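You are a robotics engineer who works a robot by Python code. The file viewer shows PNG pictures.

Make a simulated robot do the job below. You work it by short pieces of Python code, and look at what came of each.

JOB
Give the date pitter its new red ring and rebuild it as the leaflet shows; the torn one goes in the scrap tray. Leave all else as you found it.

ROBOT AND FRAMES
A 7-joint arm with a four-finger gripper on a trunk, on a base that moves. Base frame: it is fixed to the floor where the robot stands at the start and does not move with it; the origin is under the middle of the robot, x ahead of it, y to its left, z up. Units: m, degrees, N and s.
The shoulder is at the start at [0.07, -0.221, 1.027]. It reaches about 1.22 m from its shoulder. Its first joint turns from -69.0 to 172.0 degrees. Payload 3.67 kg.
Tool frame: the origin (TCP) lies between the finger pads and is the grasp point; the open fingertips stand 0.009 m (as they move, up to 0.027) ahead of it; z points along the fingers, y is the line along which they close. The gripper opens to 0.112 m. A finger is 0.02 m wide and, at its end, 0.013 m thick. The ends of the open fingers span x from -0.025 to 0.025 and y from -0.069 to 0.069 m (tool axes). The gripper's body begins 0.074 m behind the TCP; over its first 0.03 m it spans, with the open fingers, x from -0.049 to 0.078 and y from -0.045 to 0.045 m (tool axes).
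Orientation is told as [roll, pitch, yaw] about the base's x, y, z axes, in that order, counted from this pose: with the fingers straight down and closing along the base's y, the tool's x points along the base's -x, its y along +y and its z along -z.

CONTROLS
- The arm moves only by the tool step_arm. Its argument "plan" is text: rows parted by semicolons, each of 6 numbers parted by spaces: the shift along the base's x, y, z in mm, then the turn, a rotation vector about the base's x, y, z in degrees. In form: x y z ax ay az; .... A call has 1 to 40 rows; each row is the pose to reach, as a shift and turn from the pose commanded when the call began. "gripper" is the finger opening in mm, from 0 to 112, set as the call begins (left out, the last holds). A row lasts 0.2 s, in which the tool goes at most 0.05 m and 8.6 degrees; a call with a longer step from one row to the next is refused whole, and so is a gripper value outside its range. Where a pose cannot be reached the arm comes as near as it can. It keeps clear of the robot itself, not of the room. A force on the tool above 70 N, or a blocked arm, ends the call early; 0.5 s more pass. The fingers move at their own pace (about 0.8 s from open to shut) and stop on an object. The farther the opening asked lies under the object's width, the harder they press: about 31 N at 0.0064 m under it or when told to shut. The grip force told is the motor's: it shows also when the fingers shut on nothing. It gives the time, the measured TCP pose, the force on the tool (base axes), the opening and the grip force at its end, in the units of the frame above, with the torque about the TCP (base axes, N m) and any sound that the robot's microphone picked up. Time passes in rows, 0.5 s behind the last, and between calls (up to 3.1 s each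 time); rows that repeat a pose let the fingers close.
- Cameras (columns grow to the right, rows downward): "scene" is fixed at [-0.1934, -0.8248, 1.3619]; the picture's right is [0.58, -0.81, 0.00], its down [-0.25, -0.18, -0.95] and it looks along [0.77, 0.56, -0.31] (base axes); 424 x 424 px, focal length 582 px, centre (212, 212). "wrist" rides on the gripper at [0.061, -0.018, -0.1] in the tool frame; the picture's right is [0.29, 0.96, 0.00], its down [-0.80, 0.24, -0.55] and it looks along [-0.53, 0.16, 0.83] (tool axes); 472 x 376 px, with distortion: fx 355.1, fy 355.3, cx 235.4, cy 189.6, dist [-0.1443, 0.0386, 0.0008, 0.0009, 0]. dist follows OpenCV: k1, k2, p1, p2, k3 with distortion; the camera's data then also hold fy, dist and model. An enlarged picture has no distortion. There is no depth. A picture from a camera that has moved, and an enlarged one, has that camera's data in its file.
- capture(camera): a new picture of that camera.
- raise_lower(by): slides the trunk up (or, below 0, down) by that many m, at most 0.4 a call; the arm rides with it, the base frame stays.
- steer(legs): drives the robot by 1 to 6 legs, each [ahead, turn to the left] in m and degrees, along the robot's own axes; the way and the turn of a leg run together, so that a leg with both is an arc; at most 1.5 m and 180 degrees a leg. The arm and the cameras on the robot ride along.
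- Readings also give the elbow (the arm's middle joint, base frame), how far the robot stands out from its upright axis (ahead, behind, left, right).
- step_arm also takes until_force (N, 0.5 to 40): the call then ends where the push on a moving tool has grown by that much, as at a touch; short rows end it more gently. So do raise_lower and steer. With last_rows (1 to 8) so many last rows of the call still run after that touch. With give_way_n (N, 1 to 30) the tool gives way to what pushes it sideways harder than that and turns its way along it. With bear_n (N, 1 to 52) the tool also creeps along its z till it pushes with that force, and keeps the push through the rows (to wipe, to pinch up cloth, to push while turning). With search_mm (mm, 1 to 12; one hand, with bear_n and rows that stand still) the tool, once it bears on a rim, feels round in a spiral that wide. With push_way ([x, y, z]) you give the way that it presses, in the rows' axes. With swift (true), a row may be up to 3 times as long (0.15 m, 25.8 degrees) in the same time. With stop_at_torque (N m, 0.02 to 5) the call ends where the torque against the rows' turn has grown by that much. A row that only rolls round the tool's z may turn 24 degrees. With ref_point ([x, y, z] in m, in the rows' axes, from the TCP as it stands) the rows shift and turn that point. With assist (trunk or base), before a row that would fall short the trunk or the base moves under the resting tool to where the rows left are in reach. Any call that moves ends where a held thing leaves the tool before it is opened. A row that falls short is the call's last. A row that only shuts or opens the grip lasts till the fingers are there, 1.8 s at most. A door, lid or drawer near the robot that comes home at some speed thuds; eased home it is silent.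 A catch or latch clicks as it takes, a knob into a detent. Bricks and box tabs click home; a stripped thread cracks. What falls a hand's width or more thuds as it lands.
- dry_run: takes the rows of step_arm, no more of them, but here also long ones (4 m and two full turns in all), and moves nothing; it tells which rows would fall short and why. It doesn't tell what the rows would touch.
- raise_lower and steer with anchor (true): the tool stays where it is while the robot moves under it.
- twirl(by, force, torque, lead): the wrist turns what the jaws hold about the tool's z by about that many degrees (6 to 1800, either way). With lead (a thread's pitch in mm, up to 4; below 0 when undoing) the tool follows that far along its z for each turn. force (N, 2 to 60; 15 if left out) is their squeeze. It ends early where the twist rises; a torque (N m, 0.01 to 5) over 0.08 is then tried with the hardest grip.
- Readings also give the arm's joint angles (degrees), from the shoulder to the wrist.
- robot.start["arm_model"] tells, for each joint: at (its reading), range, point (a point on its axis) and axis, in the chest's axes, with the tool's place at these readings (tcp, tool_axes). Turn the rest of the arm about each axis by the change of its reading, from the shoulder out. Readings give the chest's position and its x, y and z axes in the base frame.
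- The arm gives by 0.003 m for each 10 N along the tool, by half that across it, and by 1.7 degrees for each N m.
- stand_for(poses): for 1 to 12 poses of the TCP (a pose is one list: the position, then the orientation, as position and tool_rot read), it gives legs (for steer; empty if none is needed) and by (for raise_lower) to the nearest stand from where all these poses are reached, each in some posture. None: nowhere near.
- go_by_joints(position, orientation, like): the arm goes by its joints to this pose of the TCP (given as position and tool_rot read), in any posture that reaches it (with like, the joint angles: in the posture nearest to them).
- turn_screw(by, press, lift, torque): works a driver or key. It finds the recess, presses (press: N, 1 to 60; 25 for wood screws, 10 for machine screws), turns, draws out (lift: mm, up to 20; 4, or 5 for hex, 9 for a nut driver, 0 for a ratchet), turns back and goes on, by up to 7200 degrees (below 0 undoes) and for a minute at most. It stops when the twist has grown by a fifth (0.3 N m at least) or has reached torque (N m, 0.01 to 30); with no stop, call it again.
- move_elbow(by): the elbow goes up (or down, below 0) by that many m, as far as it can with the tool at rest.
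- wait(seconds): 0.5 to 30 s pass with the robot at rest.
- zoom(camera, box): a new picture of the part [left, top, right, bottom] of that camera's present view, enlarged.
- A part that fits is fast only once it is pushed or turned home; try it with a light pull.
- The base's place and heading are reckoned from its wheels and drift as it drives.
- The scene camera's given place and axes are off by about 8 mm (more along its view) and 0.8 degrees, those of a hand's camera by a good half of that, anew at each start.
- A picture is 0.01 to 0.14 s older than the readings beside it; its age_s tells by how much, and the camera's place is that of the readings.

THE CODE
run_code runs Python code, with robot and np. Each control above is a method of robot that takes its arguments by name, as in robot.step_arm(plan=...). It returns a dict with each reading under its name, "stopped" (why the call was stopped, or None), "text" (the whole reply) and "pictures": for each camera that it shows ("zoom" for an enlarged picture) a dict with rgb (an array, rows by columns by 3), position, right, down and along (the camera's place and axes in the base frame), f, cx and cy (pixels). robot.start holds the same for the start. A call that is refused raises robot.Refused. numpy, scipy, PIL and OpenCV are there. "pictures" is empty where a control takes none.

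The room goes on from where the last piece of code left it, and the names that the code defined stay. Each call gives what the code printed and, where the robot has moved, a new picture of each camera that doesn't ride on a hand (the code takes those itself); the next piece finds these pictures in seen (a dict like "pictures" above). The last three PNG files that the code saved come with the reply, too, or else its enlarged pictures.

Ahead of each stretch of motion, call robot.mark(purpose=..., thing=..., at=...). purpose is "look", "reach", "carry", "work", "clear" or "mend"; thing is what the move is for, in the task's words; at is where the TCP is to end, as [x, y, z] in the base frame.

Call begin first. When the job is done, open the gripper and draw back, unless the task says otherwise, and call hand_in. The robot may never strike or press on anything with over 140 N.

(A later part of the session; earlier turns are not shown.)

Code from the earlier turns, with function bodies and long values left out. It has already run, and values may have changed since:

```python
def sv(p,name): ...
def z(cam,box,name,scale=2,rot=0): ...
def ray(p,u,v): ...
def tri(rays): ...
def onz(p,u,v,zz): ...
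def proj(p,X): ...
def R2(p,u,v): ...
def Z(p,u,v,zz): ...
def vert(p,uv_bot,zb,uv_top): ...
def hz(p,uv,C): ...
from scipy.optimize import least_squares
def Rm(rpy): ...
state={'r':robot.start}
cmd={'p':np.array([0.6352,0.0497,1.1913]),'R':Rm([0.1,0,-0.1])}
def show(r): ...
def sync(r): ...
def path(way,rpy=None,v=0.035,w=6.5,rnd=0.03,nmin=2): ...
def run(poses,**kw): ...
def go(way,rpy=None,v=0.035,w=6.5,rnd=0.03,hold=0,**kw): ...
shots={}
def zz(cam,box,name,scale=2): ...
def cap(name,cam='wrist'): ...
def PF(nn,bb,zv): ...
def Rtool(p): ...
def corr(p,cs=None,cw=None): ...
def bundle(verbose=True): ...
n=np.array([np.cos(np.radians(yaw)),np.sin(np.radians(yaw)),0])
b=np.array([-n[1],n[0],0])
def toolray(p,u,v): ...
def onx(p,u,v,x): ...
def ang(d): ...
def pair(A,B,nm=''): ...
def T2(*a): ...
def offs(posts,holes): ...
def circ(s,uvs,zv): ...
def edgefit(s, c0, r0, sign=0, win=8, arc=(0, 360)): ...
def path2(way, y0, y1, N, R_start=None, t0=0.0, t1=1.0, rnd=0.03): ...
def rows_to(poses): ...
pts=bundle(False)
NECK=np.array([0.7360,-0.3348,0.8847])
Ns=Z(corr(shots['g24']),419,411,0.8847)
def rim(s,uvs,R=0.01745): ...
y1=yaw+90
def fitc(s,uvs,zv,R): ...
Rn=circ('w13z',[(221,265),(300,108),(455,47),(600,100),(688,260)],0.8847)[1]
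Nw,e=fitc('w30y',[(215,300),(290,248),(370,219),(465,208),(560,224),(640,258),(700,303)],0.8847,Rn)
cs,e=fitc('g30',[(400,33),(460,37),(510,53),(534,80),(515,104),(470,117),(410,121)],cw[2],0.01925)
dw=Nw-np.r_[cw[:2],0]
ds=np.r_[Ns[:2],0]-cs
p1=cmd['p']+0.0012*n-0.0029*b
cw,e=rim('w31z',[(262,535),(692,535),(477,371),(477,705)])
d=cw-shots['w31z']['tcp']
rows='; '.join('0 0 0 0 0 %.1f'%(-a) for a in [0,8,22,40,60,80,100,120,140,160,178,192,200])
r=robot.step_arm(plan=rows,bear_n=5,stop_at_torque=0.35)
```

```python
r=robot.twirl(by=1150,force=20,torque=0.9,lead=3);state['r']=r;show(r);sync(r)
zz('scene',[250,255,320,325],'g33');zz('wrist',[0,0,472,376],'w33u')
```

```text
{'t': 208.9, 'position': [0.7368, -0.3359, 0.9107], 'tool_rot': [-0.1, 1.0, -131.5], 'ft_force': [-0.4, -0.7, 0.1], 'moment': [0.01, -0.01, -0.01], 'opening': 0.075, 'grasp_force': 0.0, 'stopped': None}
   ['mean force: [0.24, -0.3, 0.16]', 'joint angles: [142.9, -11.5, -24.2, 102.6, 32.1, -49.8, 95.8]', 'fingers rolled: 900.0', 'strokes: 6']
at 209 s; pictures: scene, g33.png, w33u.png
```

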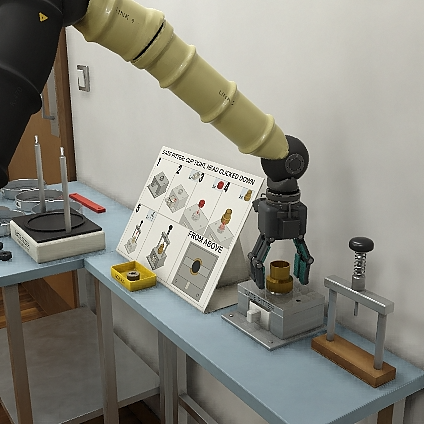

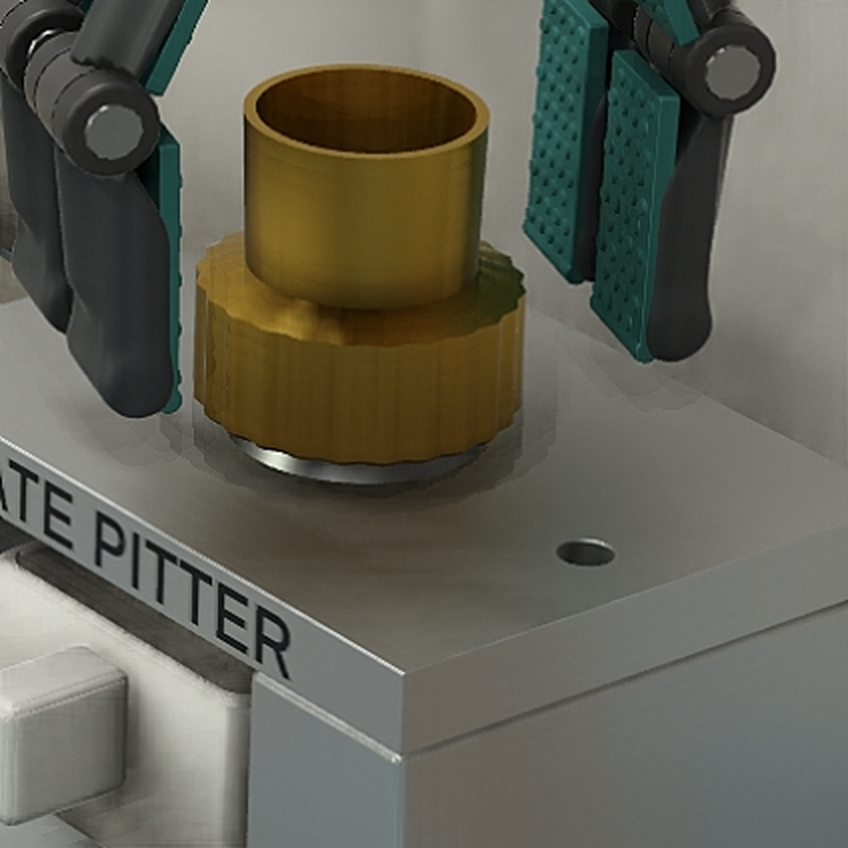

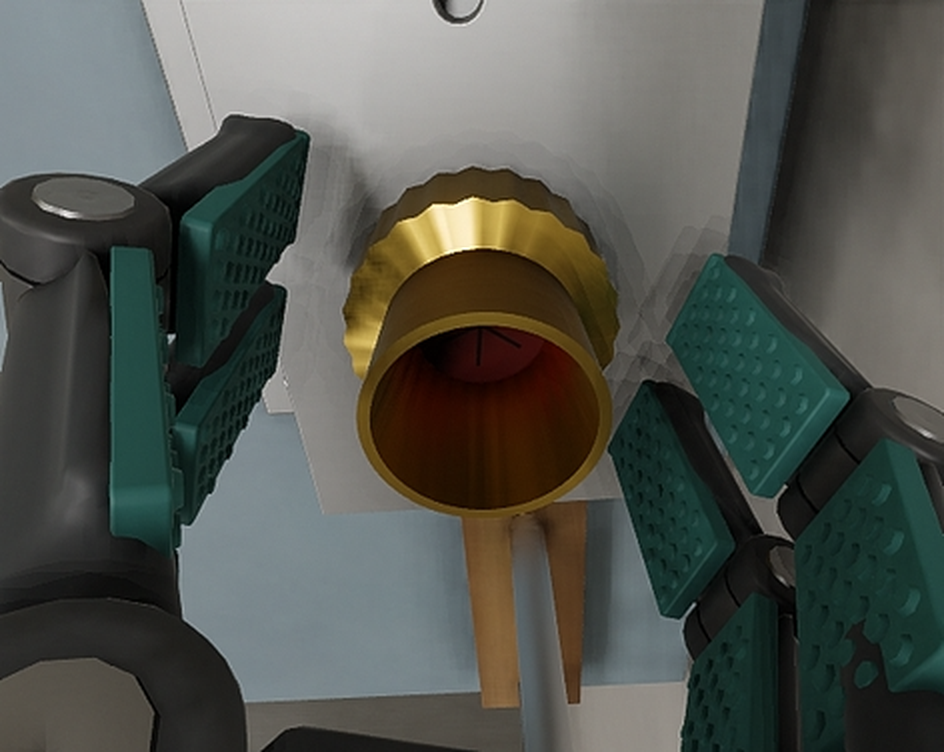

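```python
r=robot.twirl(by=90,force=25,torque=0.9,lead=3);state['r']=r;show(r);sync(r)
zz('scene',[250,255,320,325],'g34');zz('wrist',[0,0,472,376],'w34u')
```

```text
{'t': 247.9, 'position': [0.7373, -0.337, 0.9123], 'tool_rot': [0.2, 0.6, -92.7], 'ft_force': [-0.2, -0.6, 0.0], 'moment': [0.01, 0.01, 0.01], 'opening': 0.075, 'grasp_force': 0.1, 'stopped': 'the twist at the wrist rose to the torque asked for'}
   ['mean force: [0.17, 0.12, -0.09]', 'joint angles: [148.5, 12.6, -2.0, 102.5, -12.7, -45.6, 93.2]', 'fingers rolled: 63.0', 'strokes: 4', 'stopped: the twist at the wrist rose to the torque asked for']
at 248 s; pictures: scene, g34.png, w34u.png
```

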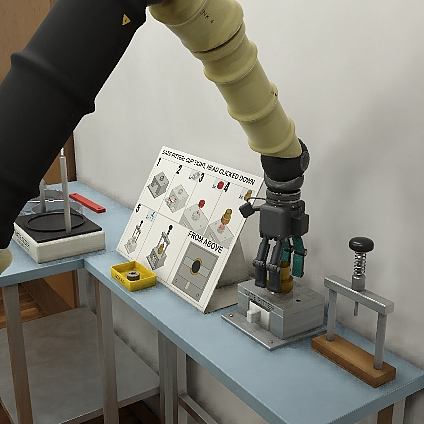

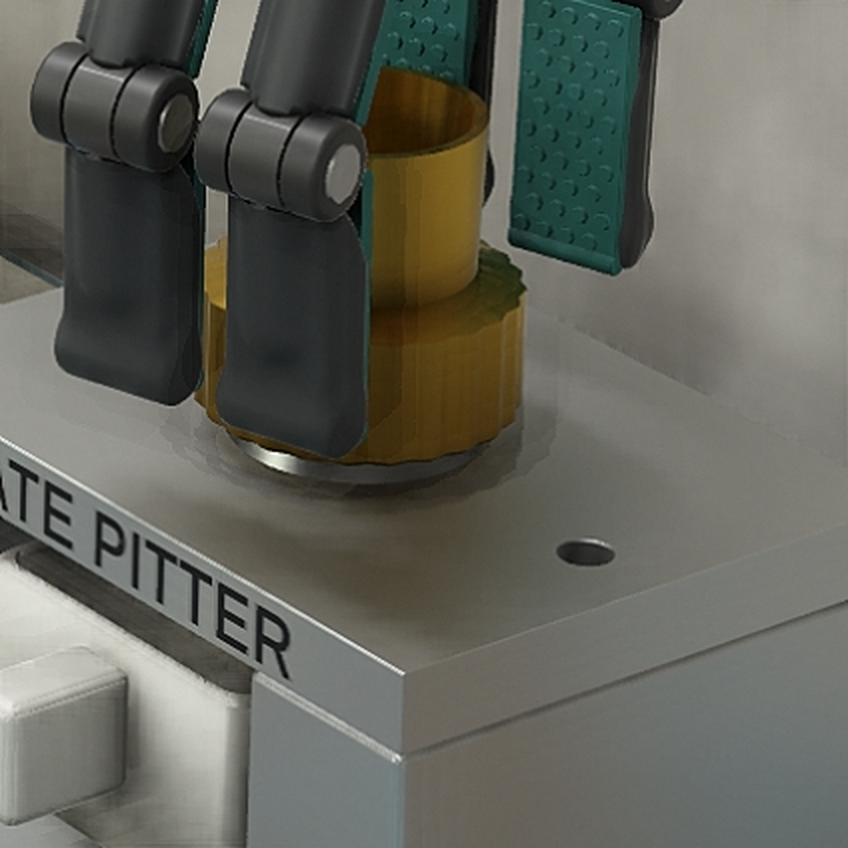

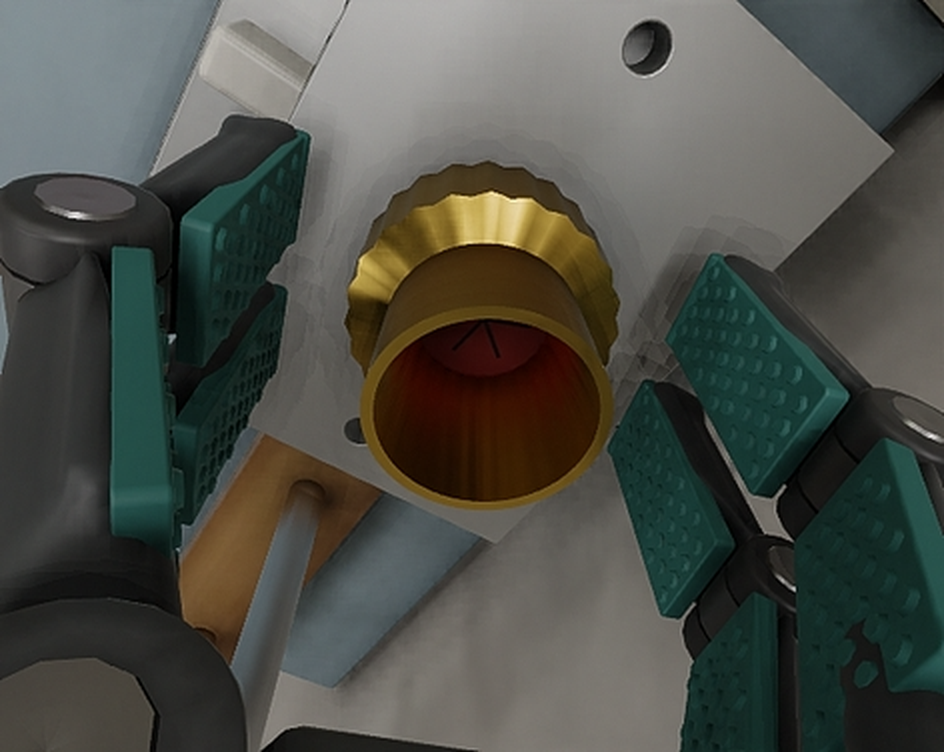

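```python
zz('scene',[290,210,424,390],'s35')
robot.mark(purpose='clear',thing='cup',at=[0.737,-0.336,0.99])
y0=state['r']['tool_rot'][2]
tg=np.array([0.6788,-0.5125,1.068])
robot.mark(purpose='reach',thing='head of the date pitter',at=[0.6785,-0.5125,1.024])
ps=path2([[*cmd['p'][:2],1.0],[*(cmd['p']-0.05*b)[:2],1.09],[*tg[:2],1.09],tg],y0,-20.6,16,t0=0.15,t1=0.95,rnd=0.03)
r=run(ps,gripper=68)
zz('scene',[315,190,415,290],'g35');zz('wrist',[130,0,350,220],'w35z')
```

```text
{'t': 251.6, 'position': [0.6779, -0.5122, 1.0679], 'tool_rot': [0.6, -0.1, -20.8], 'ft_force': [0.2, 0.0, 0.6], 'moment': [0.01, -0.03, 0.04], 'opening': 0.0683, 'grasp_force': 0.2, 'stopped': None}
   ['joint angles: [164.7, 37.9, 2.5, 96.2, -39.1, -71.1, 26.8]', "joints allow a turn about the tool's z of: [210.0, -210.0]"]
at 252 s; pictures: scene, s35.png, g35.png, w35z.png
```

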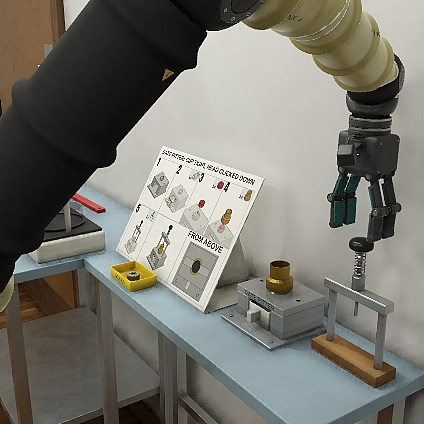

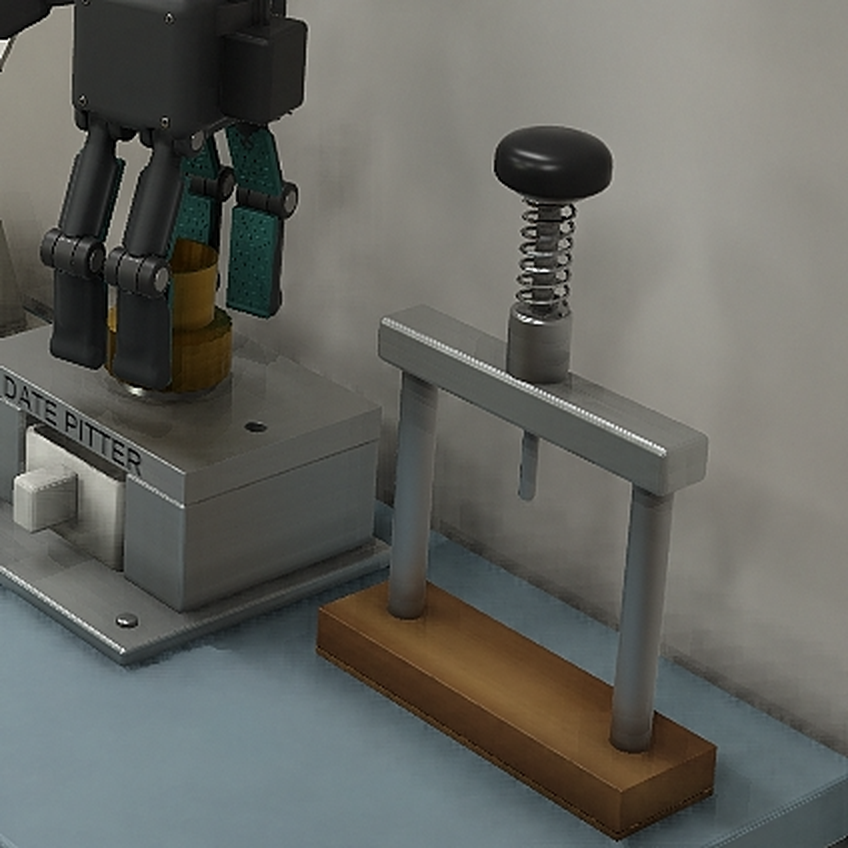

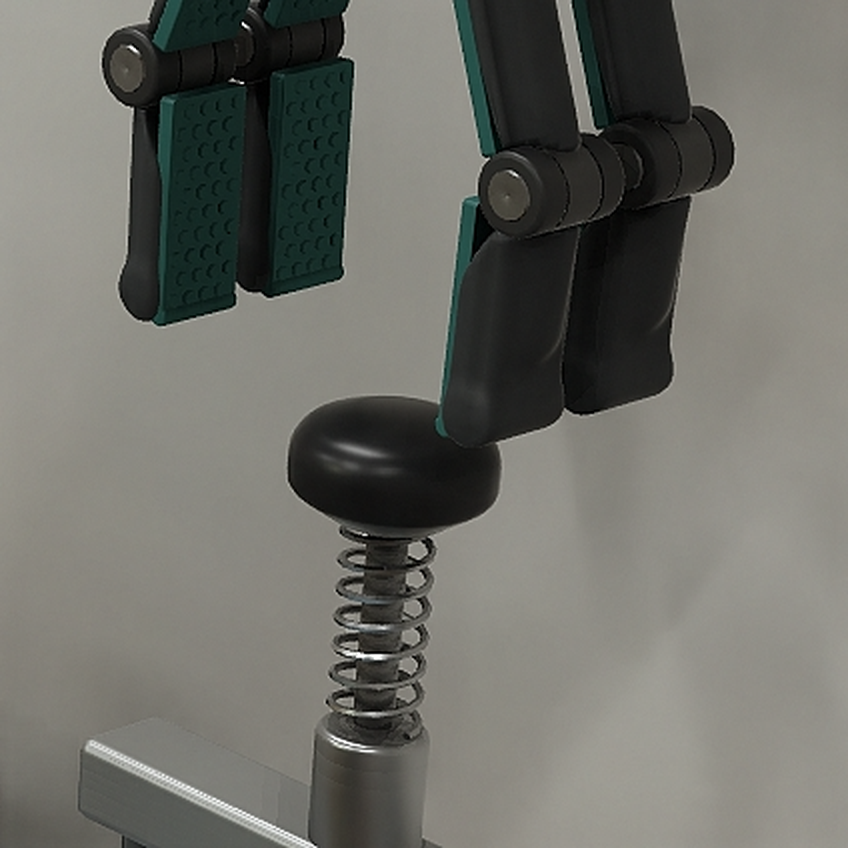

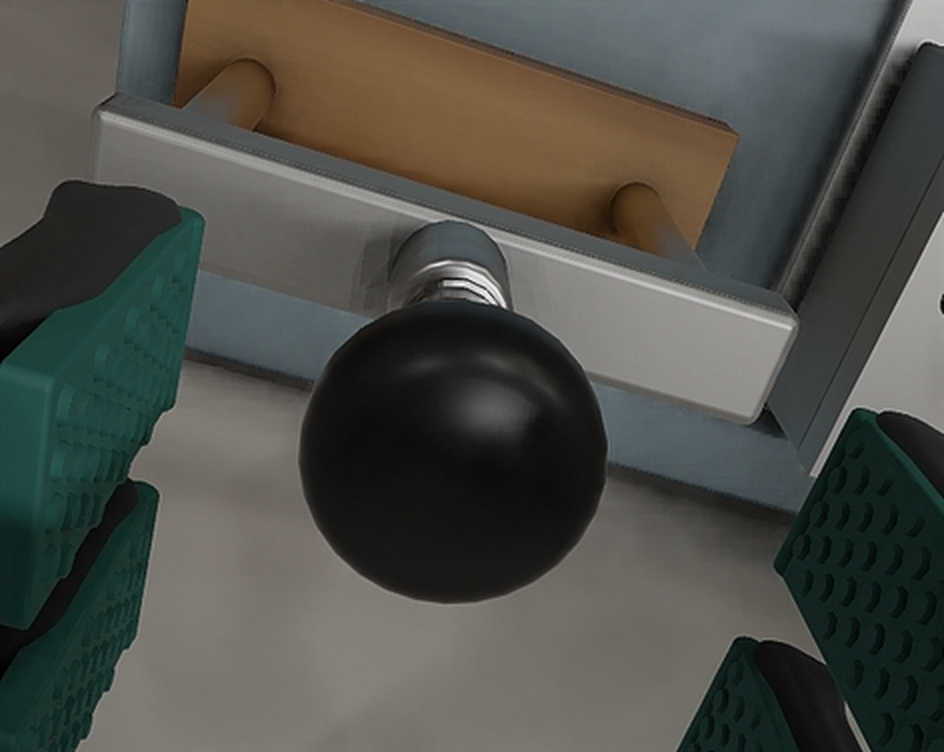

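```python
X,e=T2(('g35',395,462),('w35z',453,451));print(X,e)
p=shots['w35z'];Xw=Z(corr(p),453,451,X[2]);d=Xw-p['tcp'];print(d@n,d@b,d[2])
print('fingers',onx(p,204,222,.025),onx(p,858,409,.025))
q=shots['w5u'];o,dd=toolray(q,475,380);print('held before (tool)',o+dd*(0.002-o[2])/dd[2],o+dd*(0.0-o[2])/dd[2])
cmd['R']=Rm(state['r']['tool_rot'])
dl=np.r_[d[:2],0]+0.001*b-0.0003*n
assert np.linalg.norm(dl)<0.005
p1=np.r_[cmd['p'][:2]+dl[:2],cmd['p'][2]+d[2]+0.002];print(p1)
r=go([[*p1[:2],1.05],p1],[0,0,-20.7],v=0.02,gripper=54)
zz('scene',[315,190,415,290],'g36');zz('wrist',[0,0,472,376],'w36u')
```

```text
[ 0.67931786 -0.51257736  1.02280284] [np.float64(0.00010712160028139404), np.float64(0.00010712160028121455)]
0.001543501553512588 7.991553028103002e-05 -0.0450971605184729
fingers [ 0.025  -0.0327  0.0206] [0.025  0.0365 0.0222]
held before (tool) [-0.00184558  0.00129017  0.002     ] [-0.0005533   0.00088968  0.        ]
[ 0.68034594 -0.51193204  1.02490284]
{'t': 252.5, 'position': [0.6798, -0.513, 1.0241], 'tool_rot': [-0.2, 0.1, -20.3], 'ft_force': [0.2, -0.1, -0.2], 'moment': [0.02, 0.0, 0.0], 'opening': 0.0537, 'grasp_force': 0.0, 'stopped': None}
   ['joint angles: [162.6, 37.9, 1.3, 98.4, -40.4, -66.9, 27.1]', "joints allow a turn about the tool's z of: [220.0, -210.0]"]
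at 252 s; pictures: scene, g36.png, w36u.png
```

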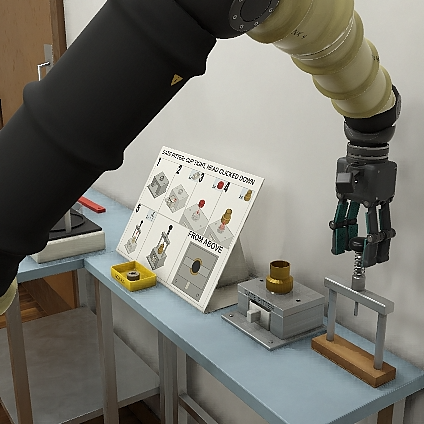

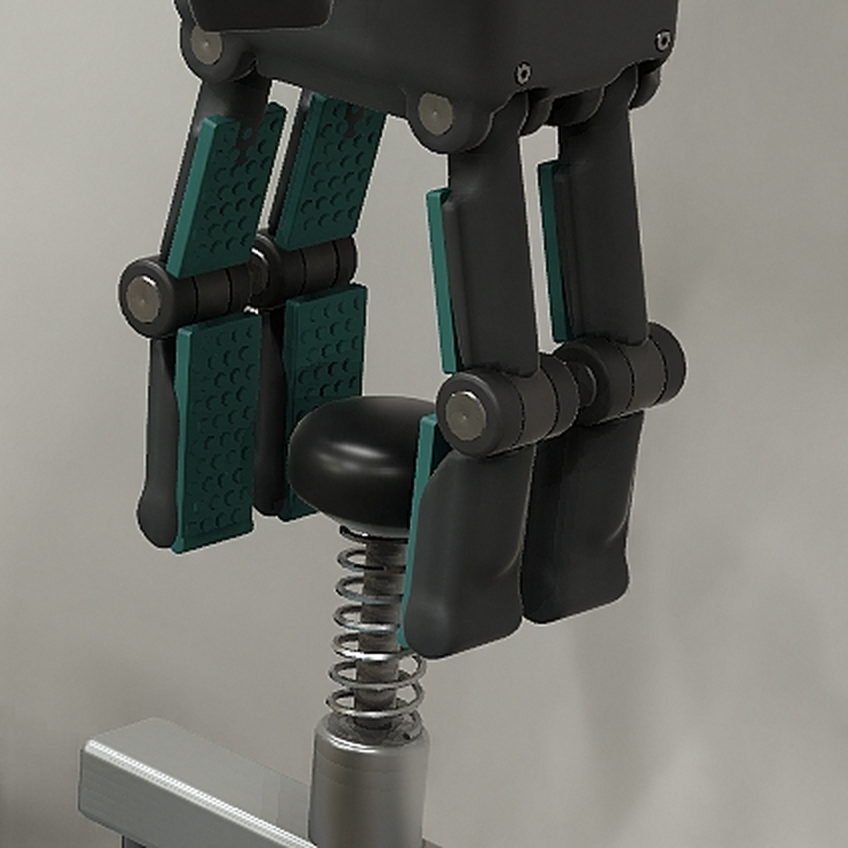

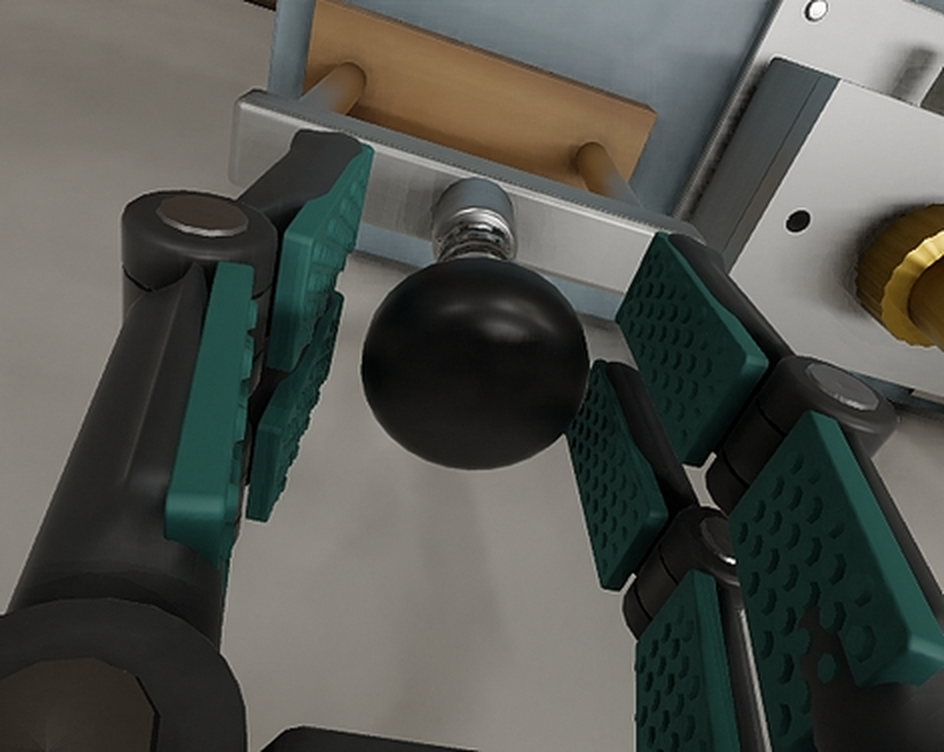

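```python
X,e=T2(('g35',395,462),('w36u',475,363));print(X,e,X-shots['w36u']['tcp'])
Xb,e=T2(('g4',404,437),('w4u',475,380));print('before',Xb-shots['w4u']['tcp'],e)
o,dd=toolray(shots['w36u'],475,363);print(o+dd*(0.001-o[2])/dd[2]);o,dd=toolray(shots['w4u'],475,380);print(o+dd*(0.001-o[2])/dd[2])
p1=cmd['p']-0.002*n-0.0003*b
r=run([(p1,cmd['R'])]*2,gripper=0)
zz('scene',[315,190,415,290],'g37');zz('wrist',[150,10,330,110],'w37z')
```

```text
[ 0.67901593 -0.51215939  1.02268642] [np.float64(0.00041375890121091955), np.float64(0.000413758901210686)] [-0.00078407  0.00084061 -0.00141358]
before [ 0.0030499  -0.0011981  -0.00215119] [np.float64(0.0008635992810202047), np.float64(0.0008635992810204457)]
[0.00164286 0.00068916 0.001     ]
[-0.00340257 -0.00067399  0.001     ]
{'t': 253.4, 'position': [0.6767, -0.5121, 1.0236], 'tool_rot': [-0.1, -0.2, -20.4], 'ft_force': [0.3, -1.0, 1.3], 'moment': [0.01, -0.01, -0.02], 'opening': 0.038, 'grasp_force': 30.5, 'stopped': None}
   ['joint angles: [162.9, 38.4, 1.4, 98.8, -40.9, -67.0, 27.5]', "joints allow a turn about the tool's z of: [220.0, -210.0]"]
at 253 s; pictures: scene, g37.png, w37z.png
```

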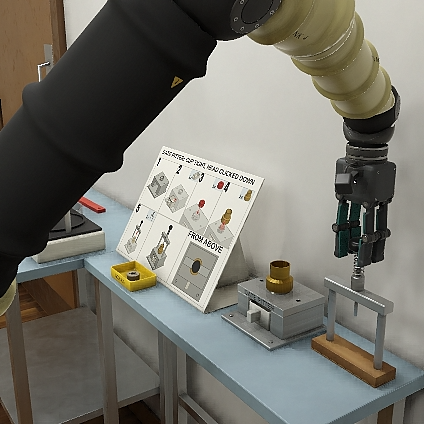

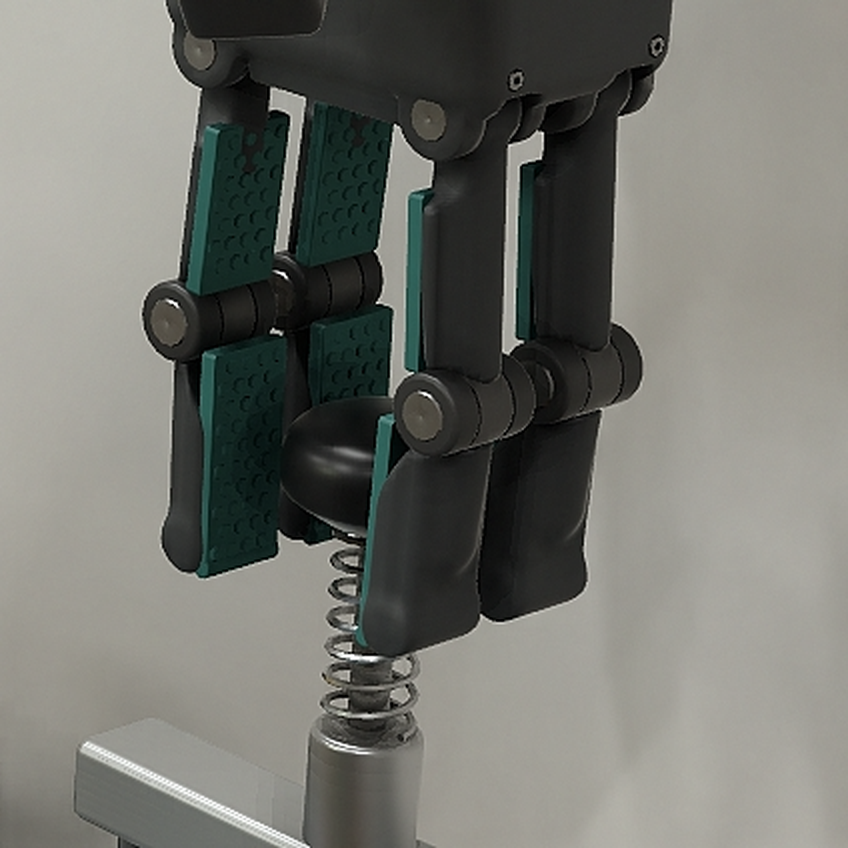

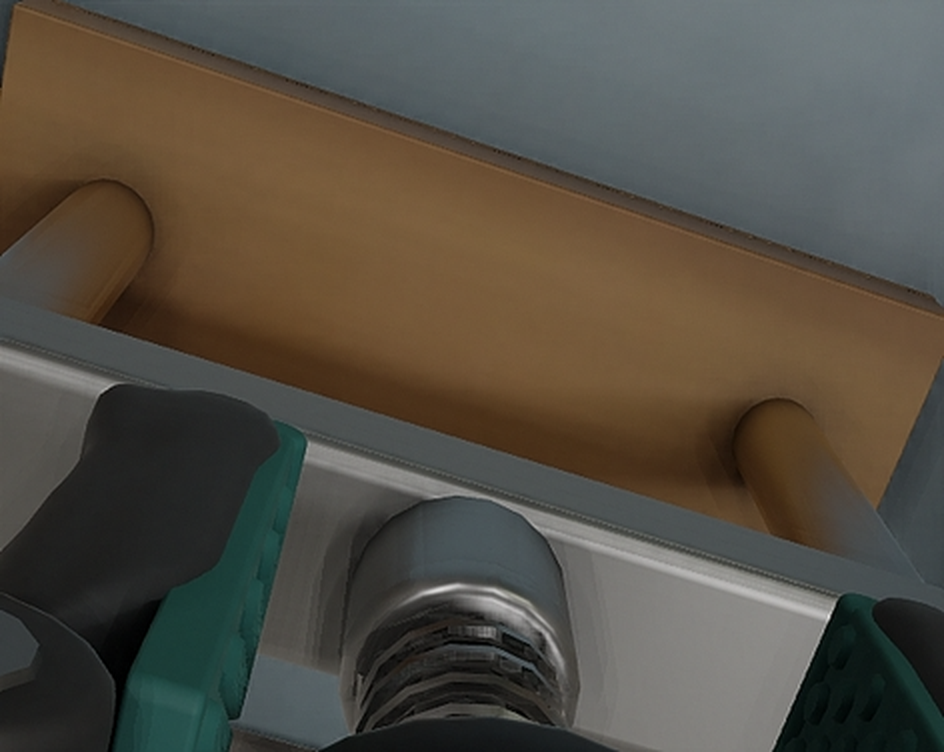

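```python
BH=(pts['bh1']+pts['bh2'])/2;HH=(pts['h1']+pts['h2'])/2;print(BH,HH)
tg=cmd['p']+(BH-HH)+[0,0,0.021]-0.001*n+0.001*b;print(tg)
robot.mark(purpose='carry',thing='head of the date pitter',at=list(tg-[0,0,0.021]))
r=go([cmd['p']+[0,0,0.018]],v=0.009,until_force=15)
if not r['stopped']:
    r=go([[*cmd['p'][:2],1.168],[*tg[:2],1.168],tg],[0,0,-20.8],v=0.03,rnd=0.022)
zz('scene',[250,255,320,325],'g38');zz('wrist',[150,10,330,110],'w38z');zz('scene',[235,160,335,300],'g38b')
```

```text
[ 0.73694595 -0.33441705  0.8707435 ] [ 0.68032694 -0.51072852  0.82137834]
[ 0.73440904 -0.33390087  1.095268  ]
{'t': 254.5, 'position': [0.6769, -0.5117, 1.0428], 'tool_rot': [-0.1, -0.2, -20.4], 'ft_force': [0.2, 0.6, -2.3], 'moment': [0.01, 0.03, 0.04], 'opening': 0.038, 'grasp_force': 30.5, 'stopped': None}
   ['joint angles: [163.7, 37.8, 1.6, 97.9, -40.0, -68.6, 26.9]', "joints allow a turn about the tool's z of: [210.0, -210.0]"]
{'t': 258.2, 'position': [0.7336, -0.3343, 1.0937], 'tool_rot': [-0.2, -0.1, -20.3], 'ft_force': [0.1, -0.5, -2.7], 'moment': [0.01, -0.01, 0.01], 'opening': 0.038, 'grasp_force': 30.9, 'stopped': None}
   ['joint angles: [157.8, 24.8, 12.9, 94.8, -29.8, -69.5, 35.1]', "joints allow a turn about the tool's z of: [180.0, -230.0]"]
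at 258 s; pictures: scene, g38.png, w38z.png, g38b.png
```

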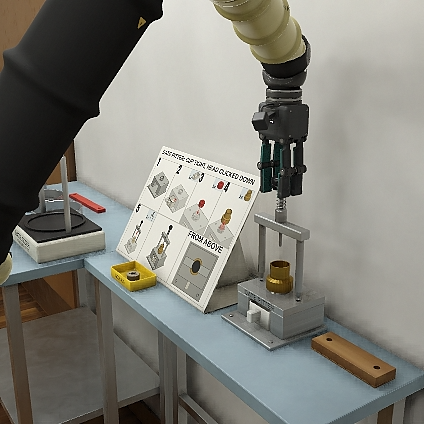

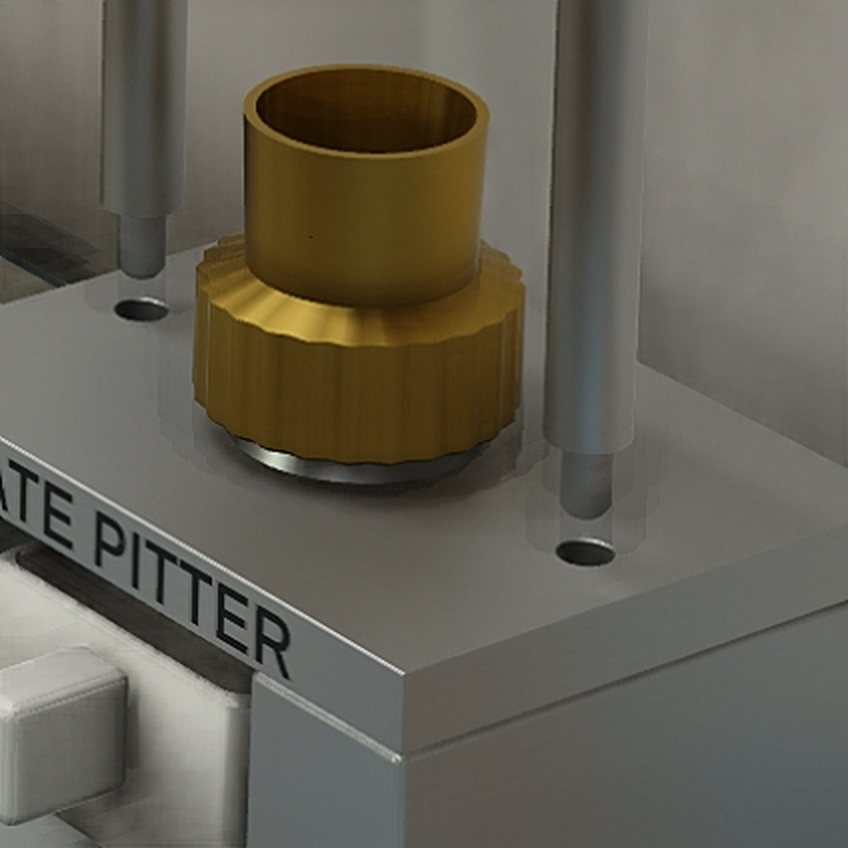

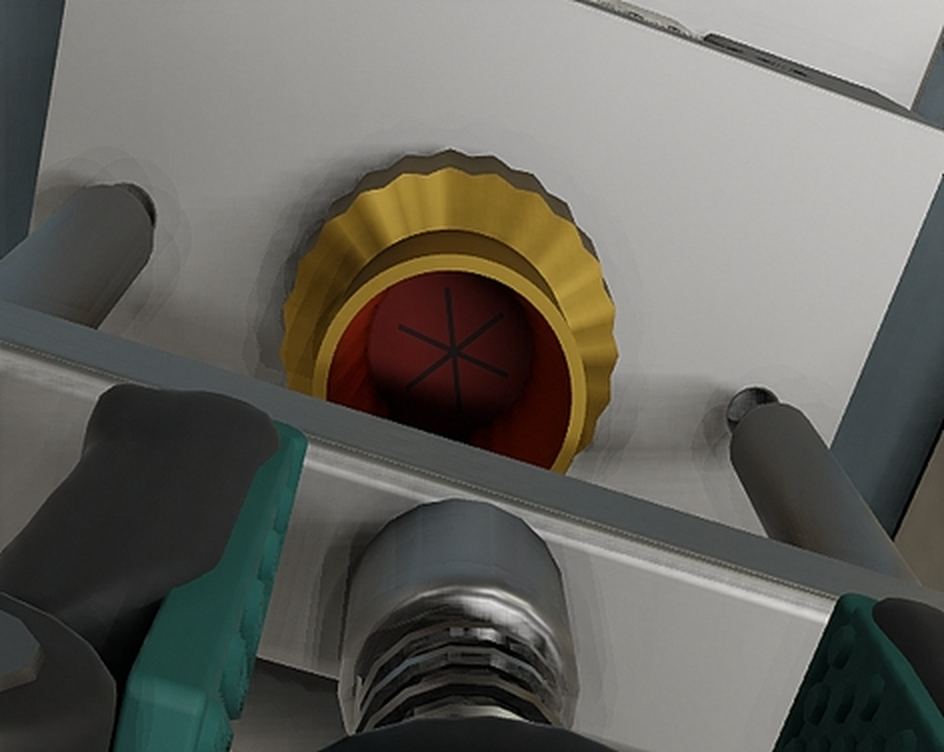

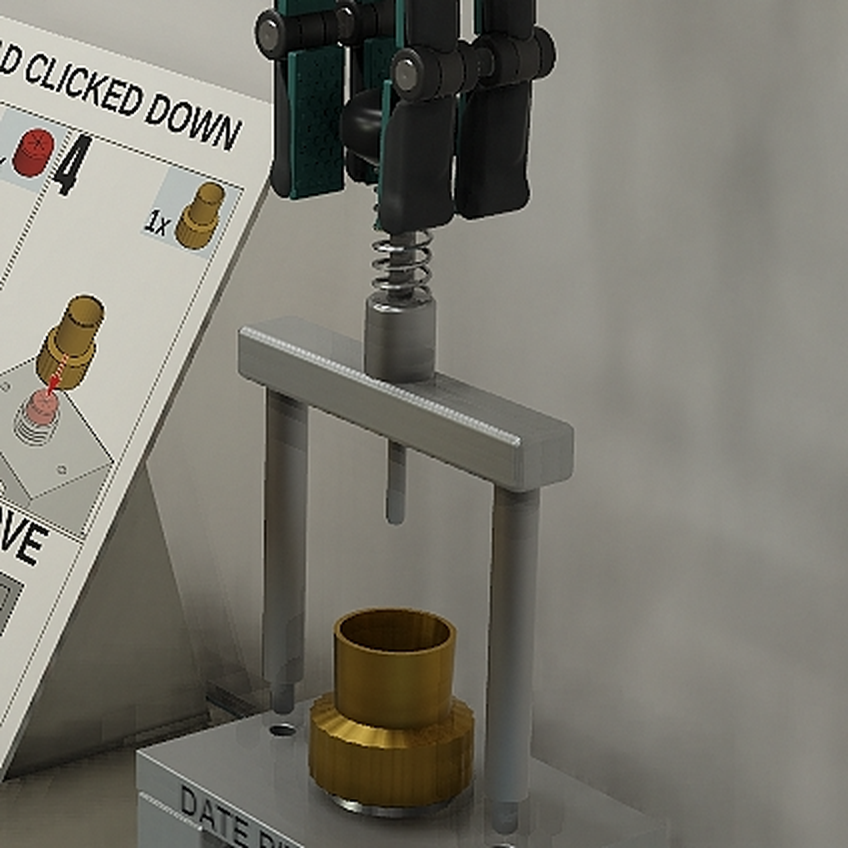

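```python
d,dy=offs([[('g38',143.5,204),('w38z',772,444)],[('g38',588.5,438),('w38z',112,225)]],[[('g38',141,310),('w38z',753,414)],[('g38',585,552),('w38z',131,210)]]);print(d,dy)
PA=T2(('g38',143.5,204),('w38z',772,444))[0];PB=T2(('g38',588.5,438),('w38z',112,225))[0];PM=(PA+PB)/2
zz('wrist',[0,0,472,376],'w38u')
print(PM-shots['w38z']['tcp'],(PM-shots['w38z']['tcp'])@n,(PM-shots['w38z']['tcp'])@b, 'dz',PA[2]-PB[2])
zz('wrist',[270,50,320,95],'w38r');zz('wrist',[150,15,200,60],'w38l')
```

```text
hole-post n,b,z mm [  0.09  -0.25 -19.11]
hole-post n,b,z mm [  0.77   0.21 -19.56]
[ 0.00039492 -0.00016913 -0.0193351 ] 0.35858997822266403
[ 0.00093405 -0.00060002 -0.20269627] 0.0010862439226647803 -0.00022922348085448673 dz -0.0004634400722837162
at 258 s; pictures: w38u.png, w38r.png, w38l.png
```

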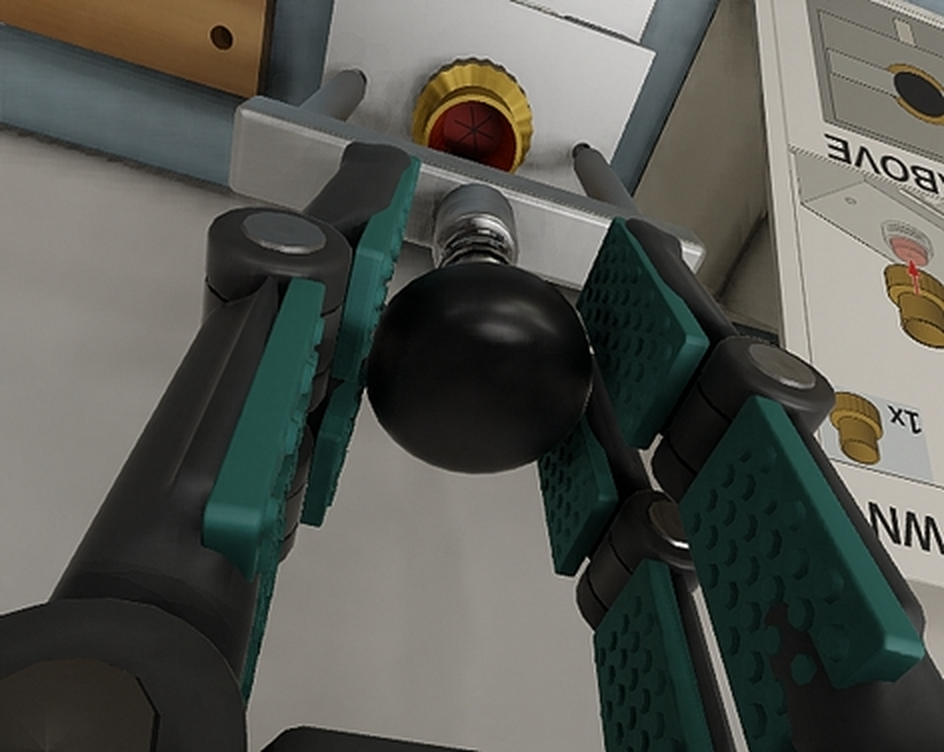

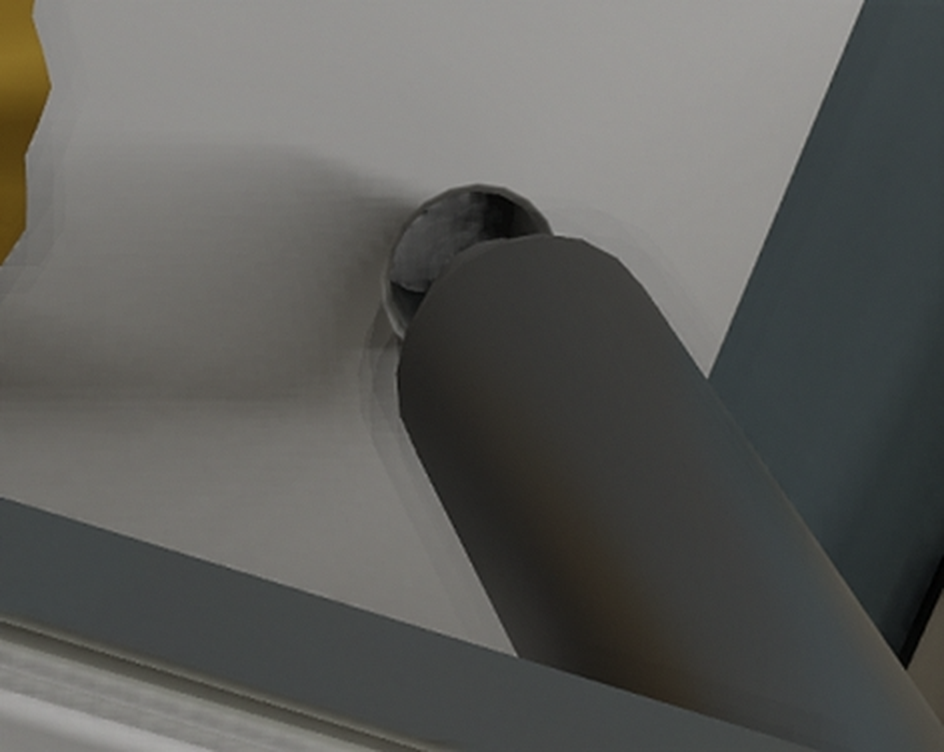

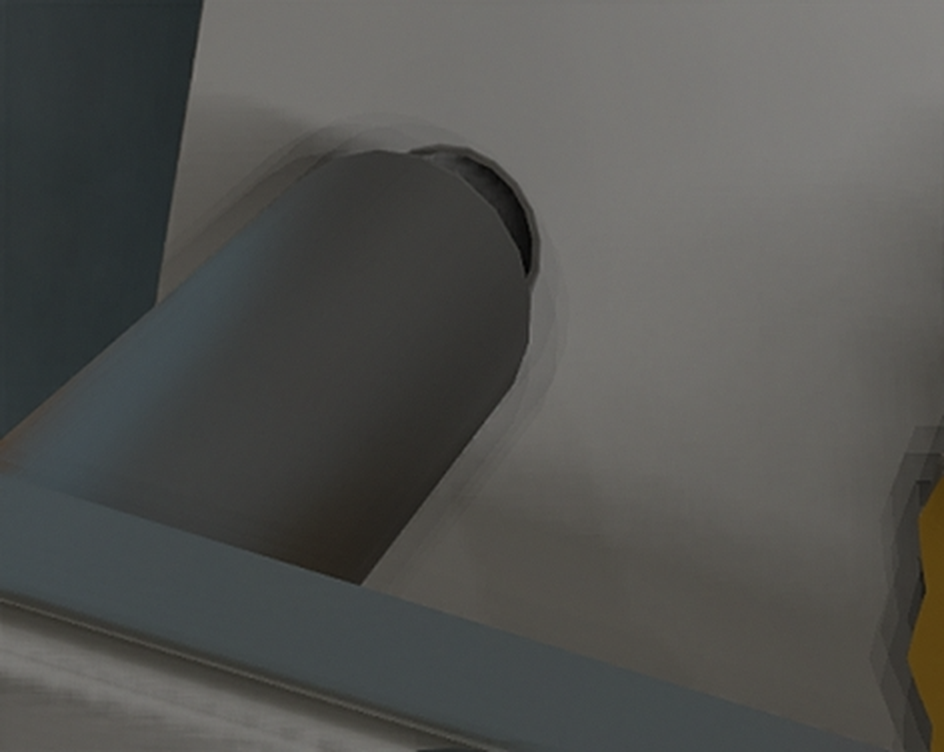

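```python
def fitc2(s,uvs,zv,R,c0):
    P=np.array([Z(corr(shots[s]),*q,zv)[:2] for q in uvs]);f=least_squares(lambda c:np.linalg.norm(P-c,axis=1)-R,c0[:2]);return np.r_[f.x,0],np.abs(f.fun).max()
h1,e1=fitc2('w38r',[(402,340),(382,285),(400,228),(438,193),(480,184),(525,198),(552,233)],0.8708,0.0046,pts['bh1'])
q1,e2=fitc2('w38r',[(398,385),(410,330),(440,275),(480,245),(535,235),(585,241),(617,260)],0.8903,0.007,pts['bh1'])
h2,e3=fitc2('w38l',[(410,151),(445,145),(490,160),(522,195),(540,240),(534,278)],0.8708,0.0046,pts['bh2'])
q2,e4=fitc2('w38l',[(330,163),(378,150),(440,166),(495,212),(524,270),(528,335),(515,380)],0.8903,0.007,pts['bh2'])
print(e1,e2,e3,e4)
for h,q in((h1,q1),(h2,q2)):print(((h-q)@n*1e3).round(2),((h-q)@b*1e3).round(2))
dd=((h1-q1)+(h2-q2))/2*0.5+np.r_[d[:2],0]*0.5;print(dd)
robot.mark(purpose='work',thing='head of the date pitter',at=list(np.array(state['r']['position'])-[0,0,0.0195]))
p1=cmd['p']+dd;Rh=Rm([0,0,0.25])*cmd['R']
r=run([(p1+[0,0,-h/1000],Rh) for h in[2,4,6,7.5,9,10.5,12,13.5,15,16.5,18,19.5,21]],until_force=6)
zz('scene',[250,255,320,325],'g39');zz('wrist',[150,10,330,110],'w39z')
```

```text
0.0003933406716836157 0.00018737443440732752 0.0001153412279438137 8.431975056616327e-05
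0.04 -0.59
0.04 0.11
[ 0.00017278 -0.0002035   0.        ]
{'t': 261.0, 'position': [0.7345, -0.334, 1.0796], 'tool_rot': [-0.2, -0.1, -20.2], 'ft_force': [0.5, -1.1, -0.9], 'moment': [-0.06, 0.02, 0.09], 'opening': 0.038, 'grasp_force': 30.7, 'stopped': "stopped in row 12: the force on the tool changed by as much as was asked; the commanded pose now lies on the row's line, as far along as the tool got"}
   ['joint angles: [156.9, 25.2, 13.1, 95.5, -30.7, -68.4, 35.7]', "joints allow a turn about the tool's z of: [180.0, -230.0]", "stopped in row 12: the force on the tool changed by as much as was asked; the commanded pose now lies on the row's line, as far along as the tool got"]
at 261 s; pictures: scene, g39.png, w39z.png
```

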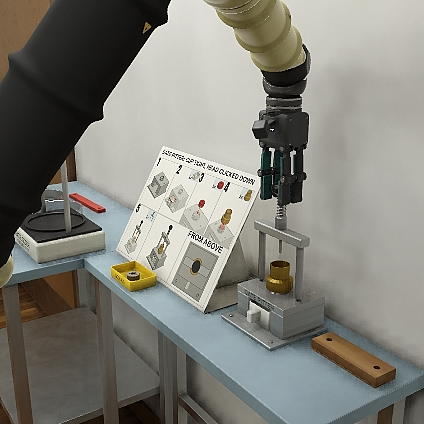

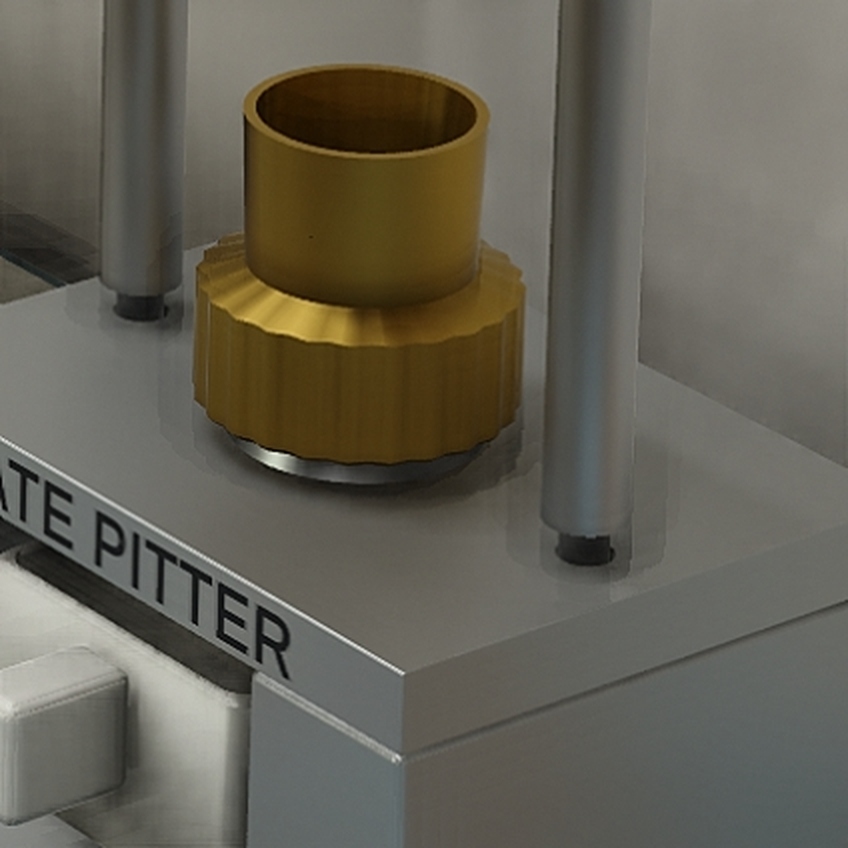

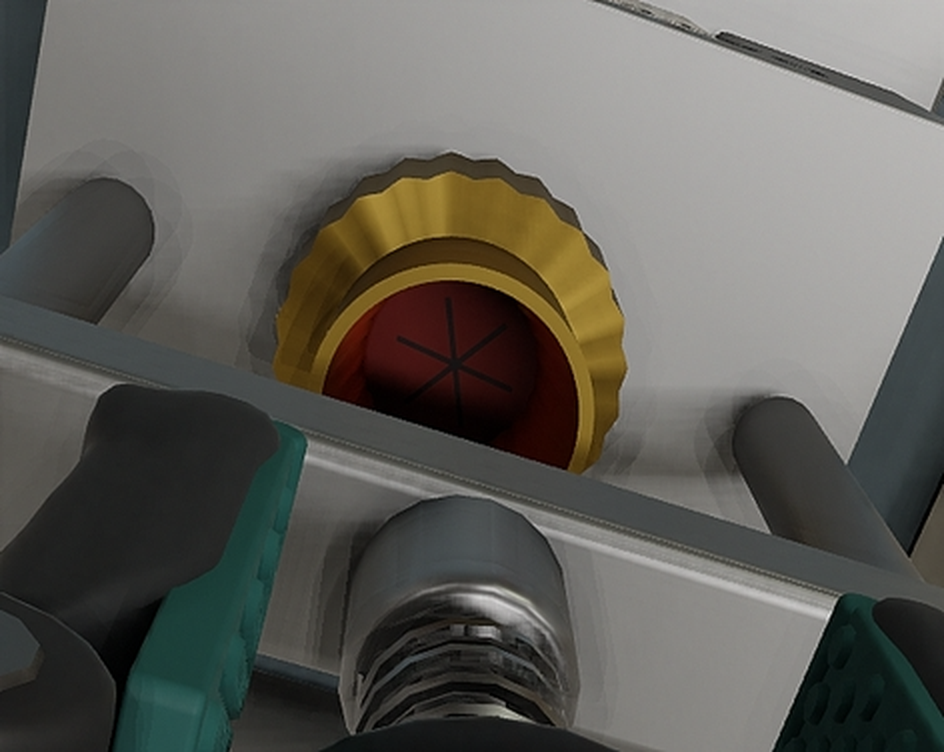

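```python
cmd['R']=Rh;p1=cmd['p'].copy()
r=run([(p1+[0,0,-h/1000],Rh) for h in[1.5,3,4.5,6,7.5,9,10.5,12,13,14,14]],until_force=32)
zz('scene',[250,255,320,325],'g40');zz('scene',[235,160,335,300],'g40b');zz('wrist',[0,0,472,376],'w40u')
```

```text
{'t': 263.4, 'position': [0.7342, -0.3341, 1.0741], 'tool_rot': [-0.3, -0.5, -20.3], 'ft_force': [-0.2, -2.4, 15.4], 'moment': [-0.15, 0.0, 0.06], 'opening': 0.038, 'grasp_force': 30.9, 'stopped': None}
   ['joint angles: [156.7, 25.0, 12.9, 95.9, -30.8, -67.4, 35.8]', "joints allow a turn about the tool's z of: [180.0, -230.0]", 'heard: snap']
at 263 s; pictures: scene, g40.png, g40b.png, w40u.png
```

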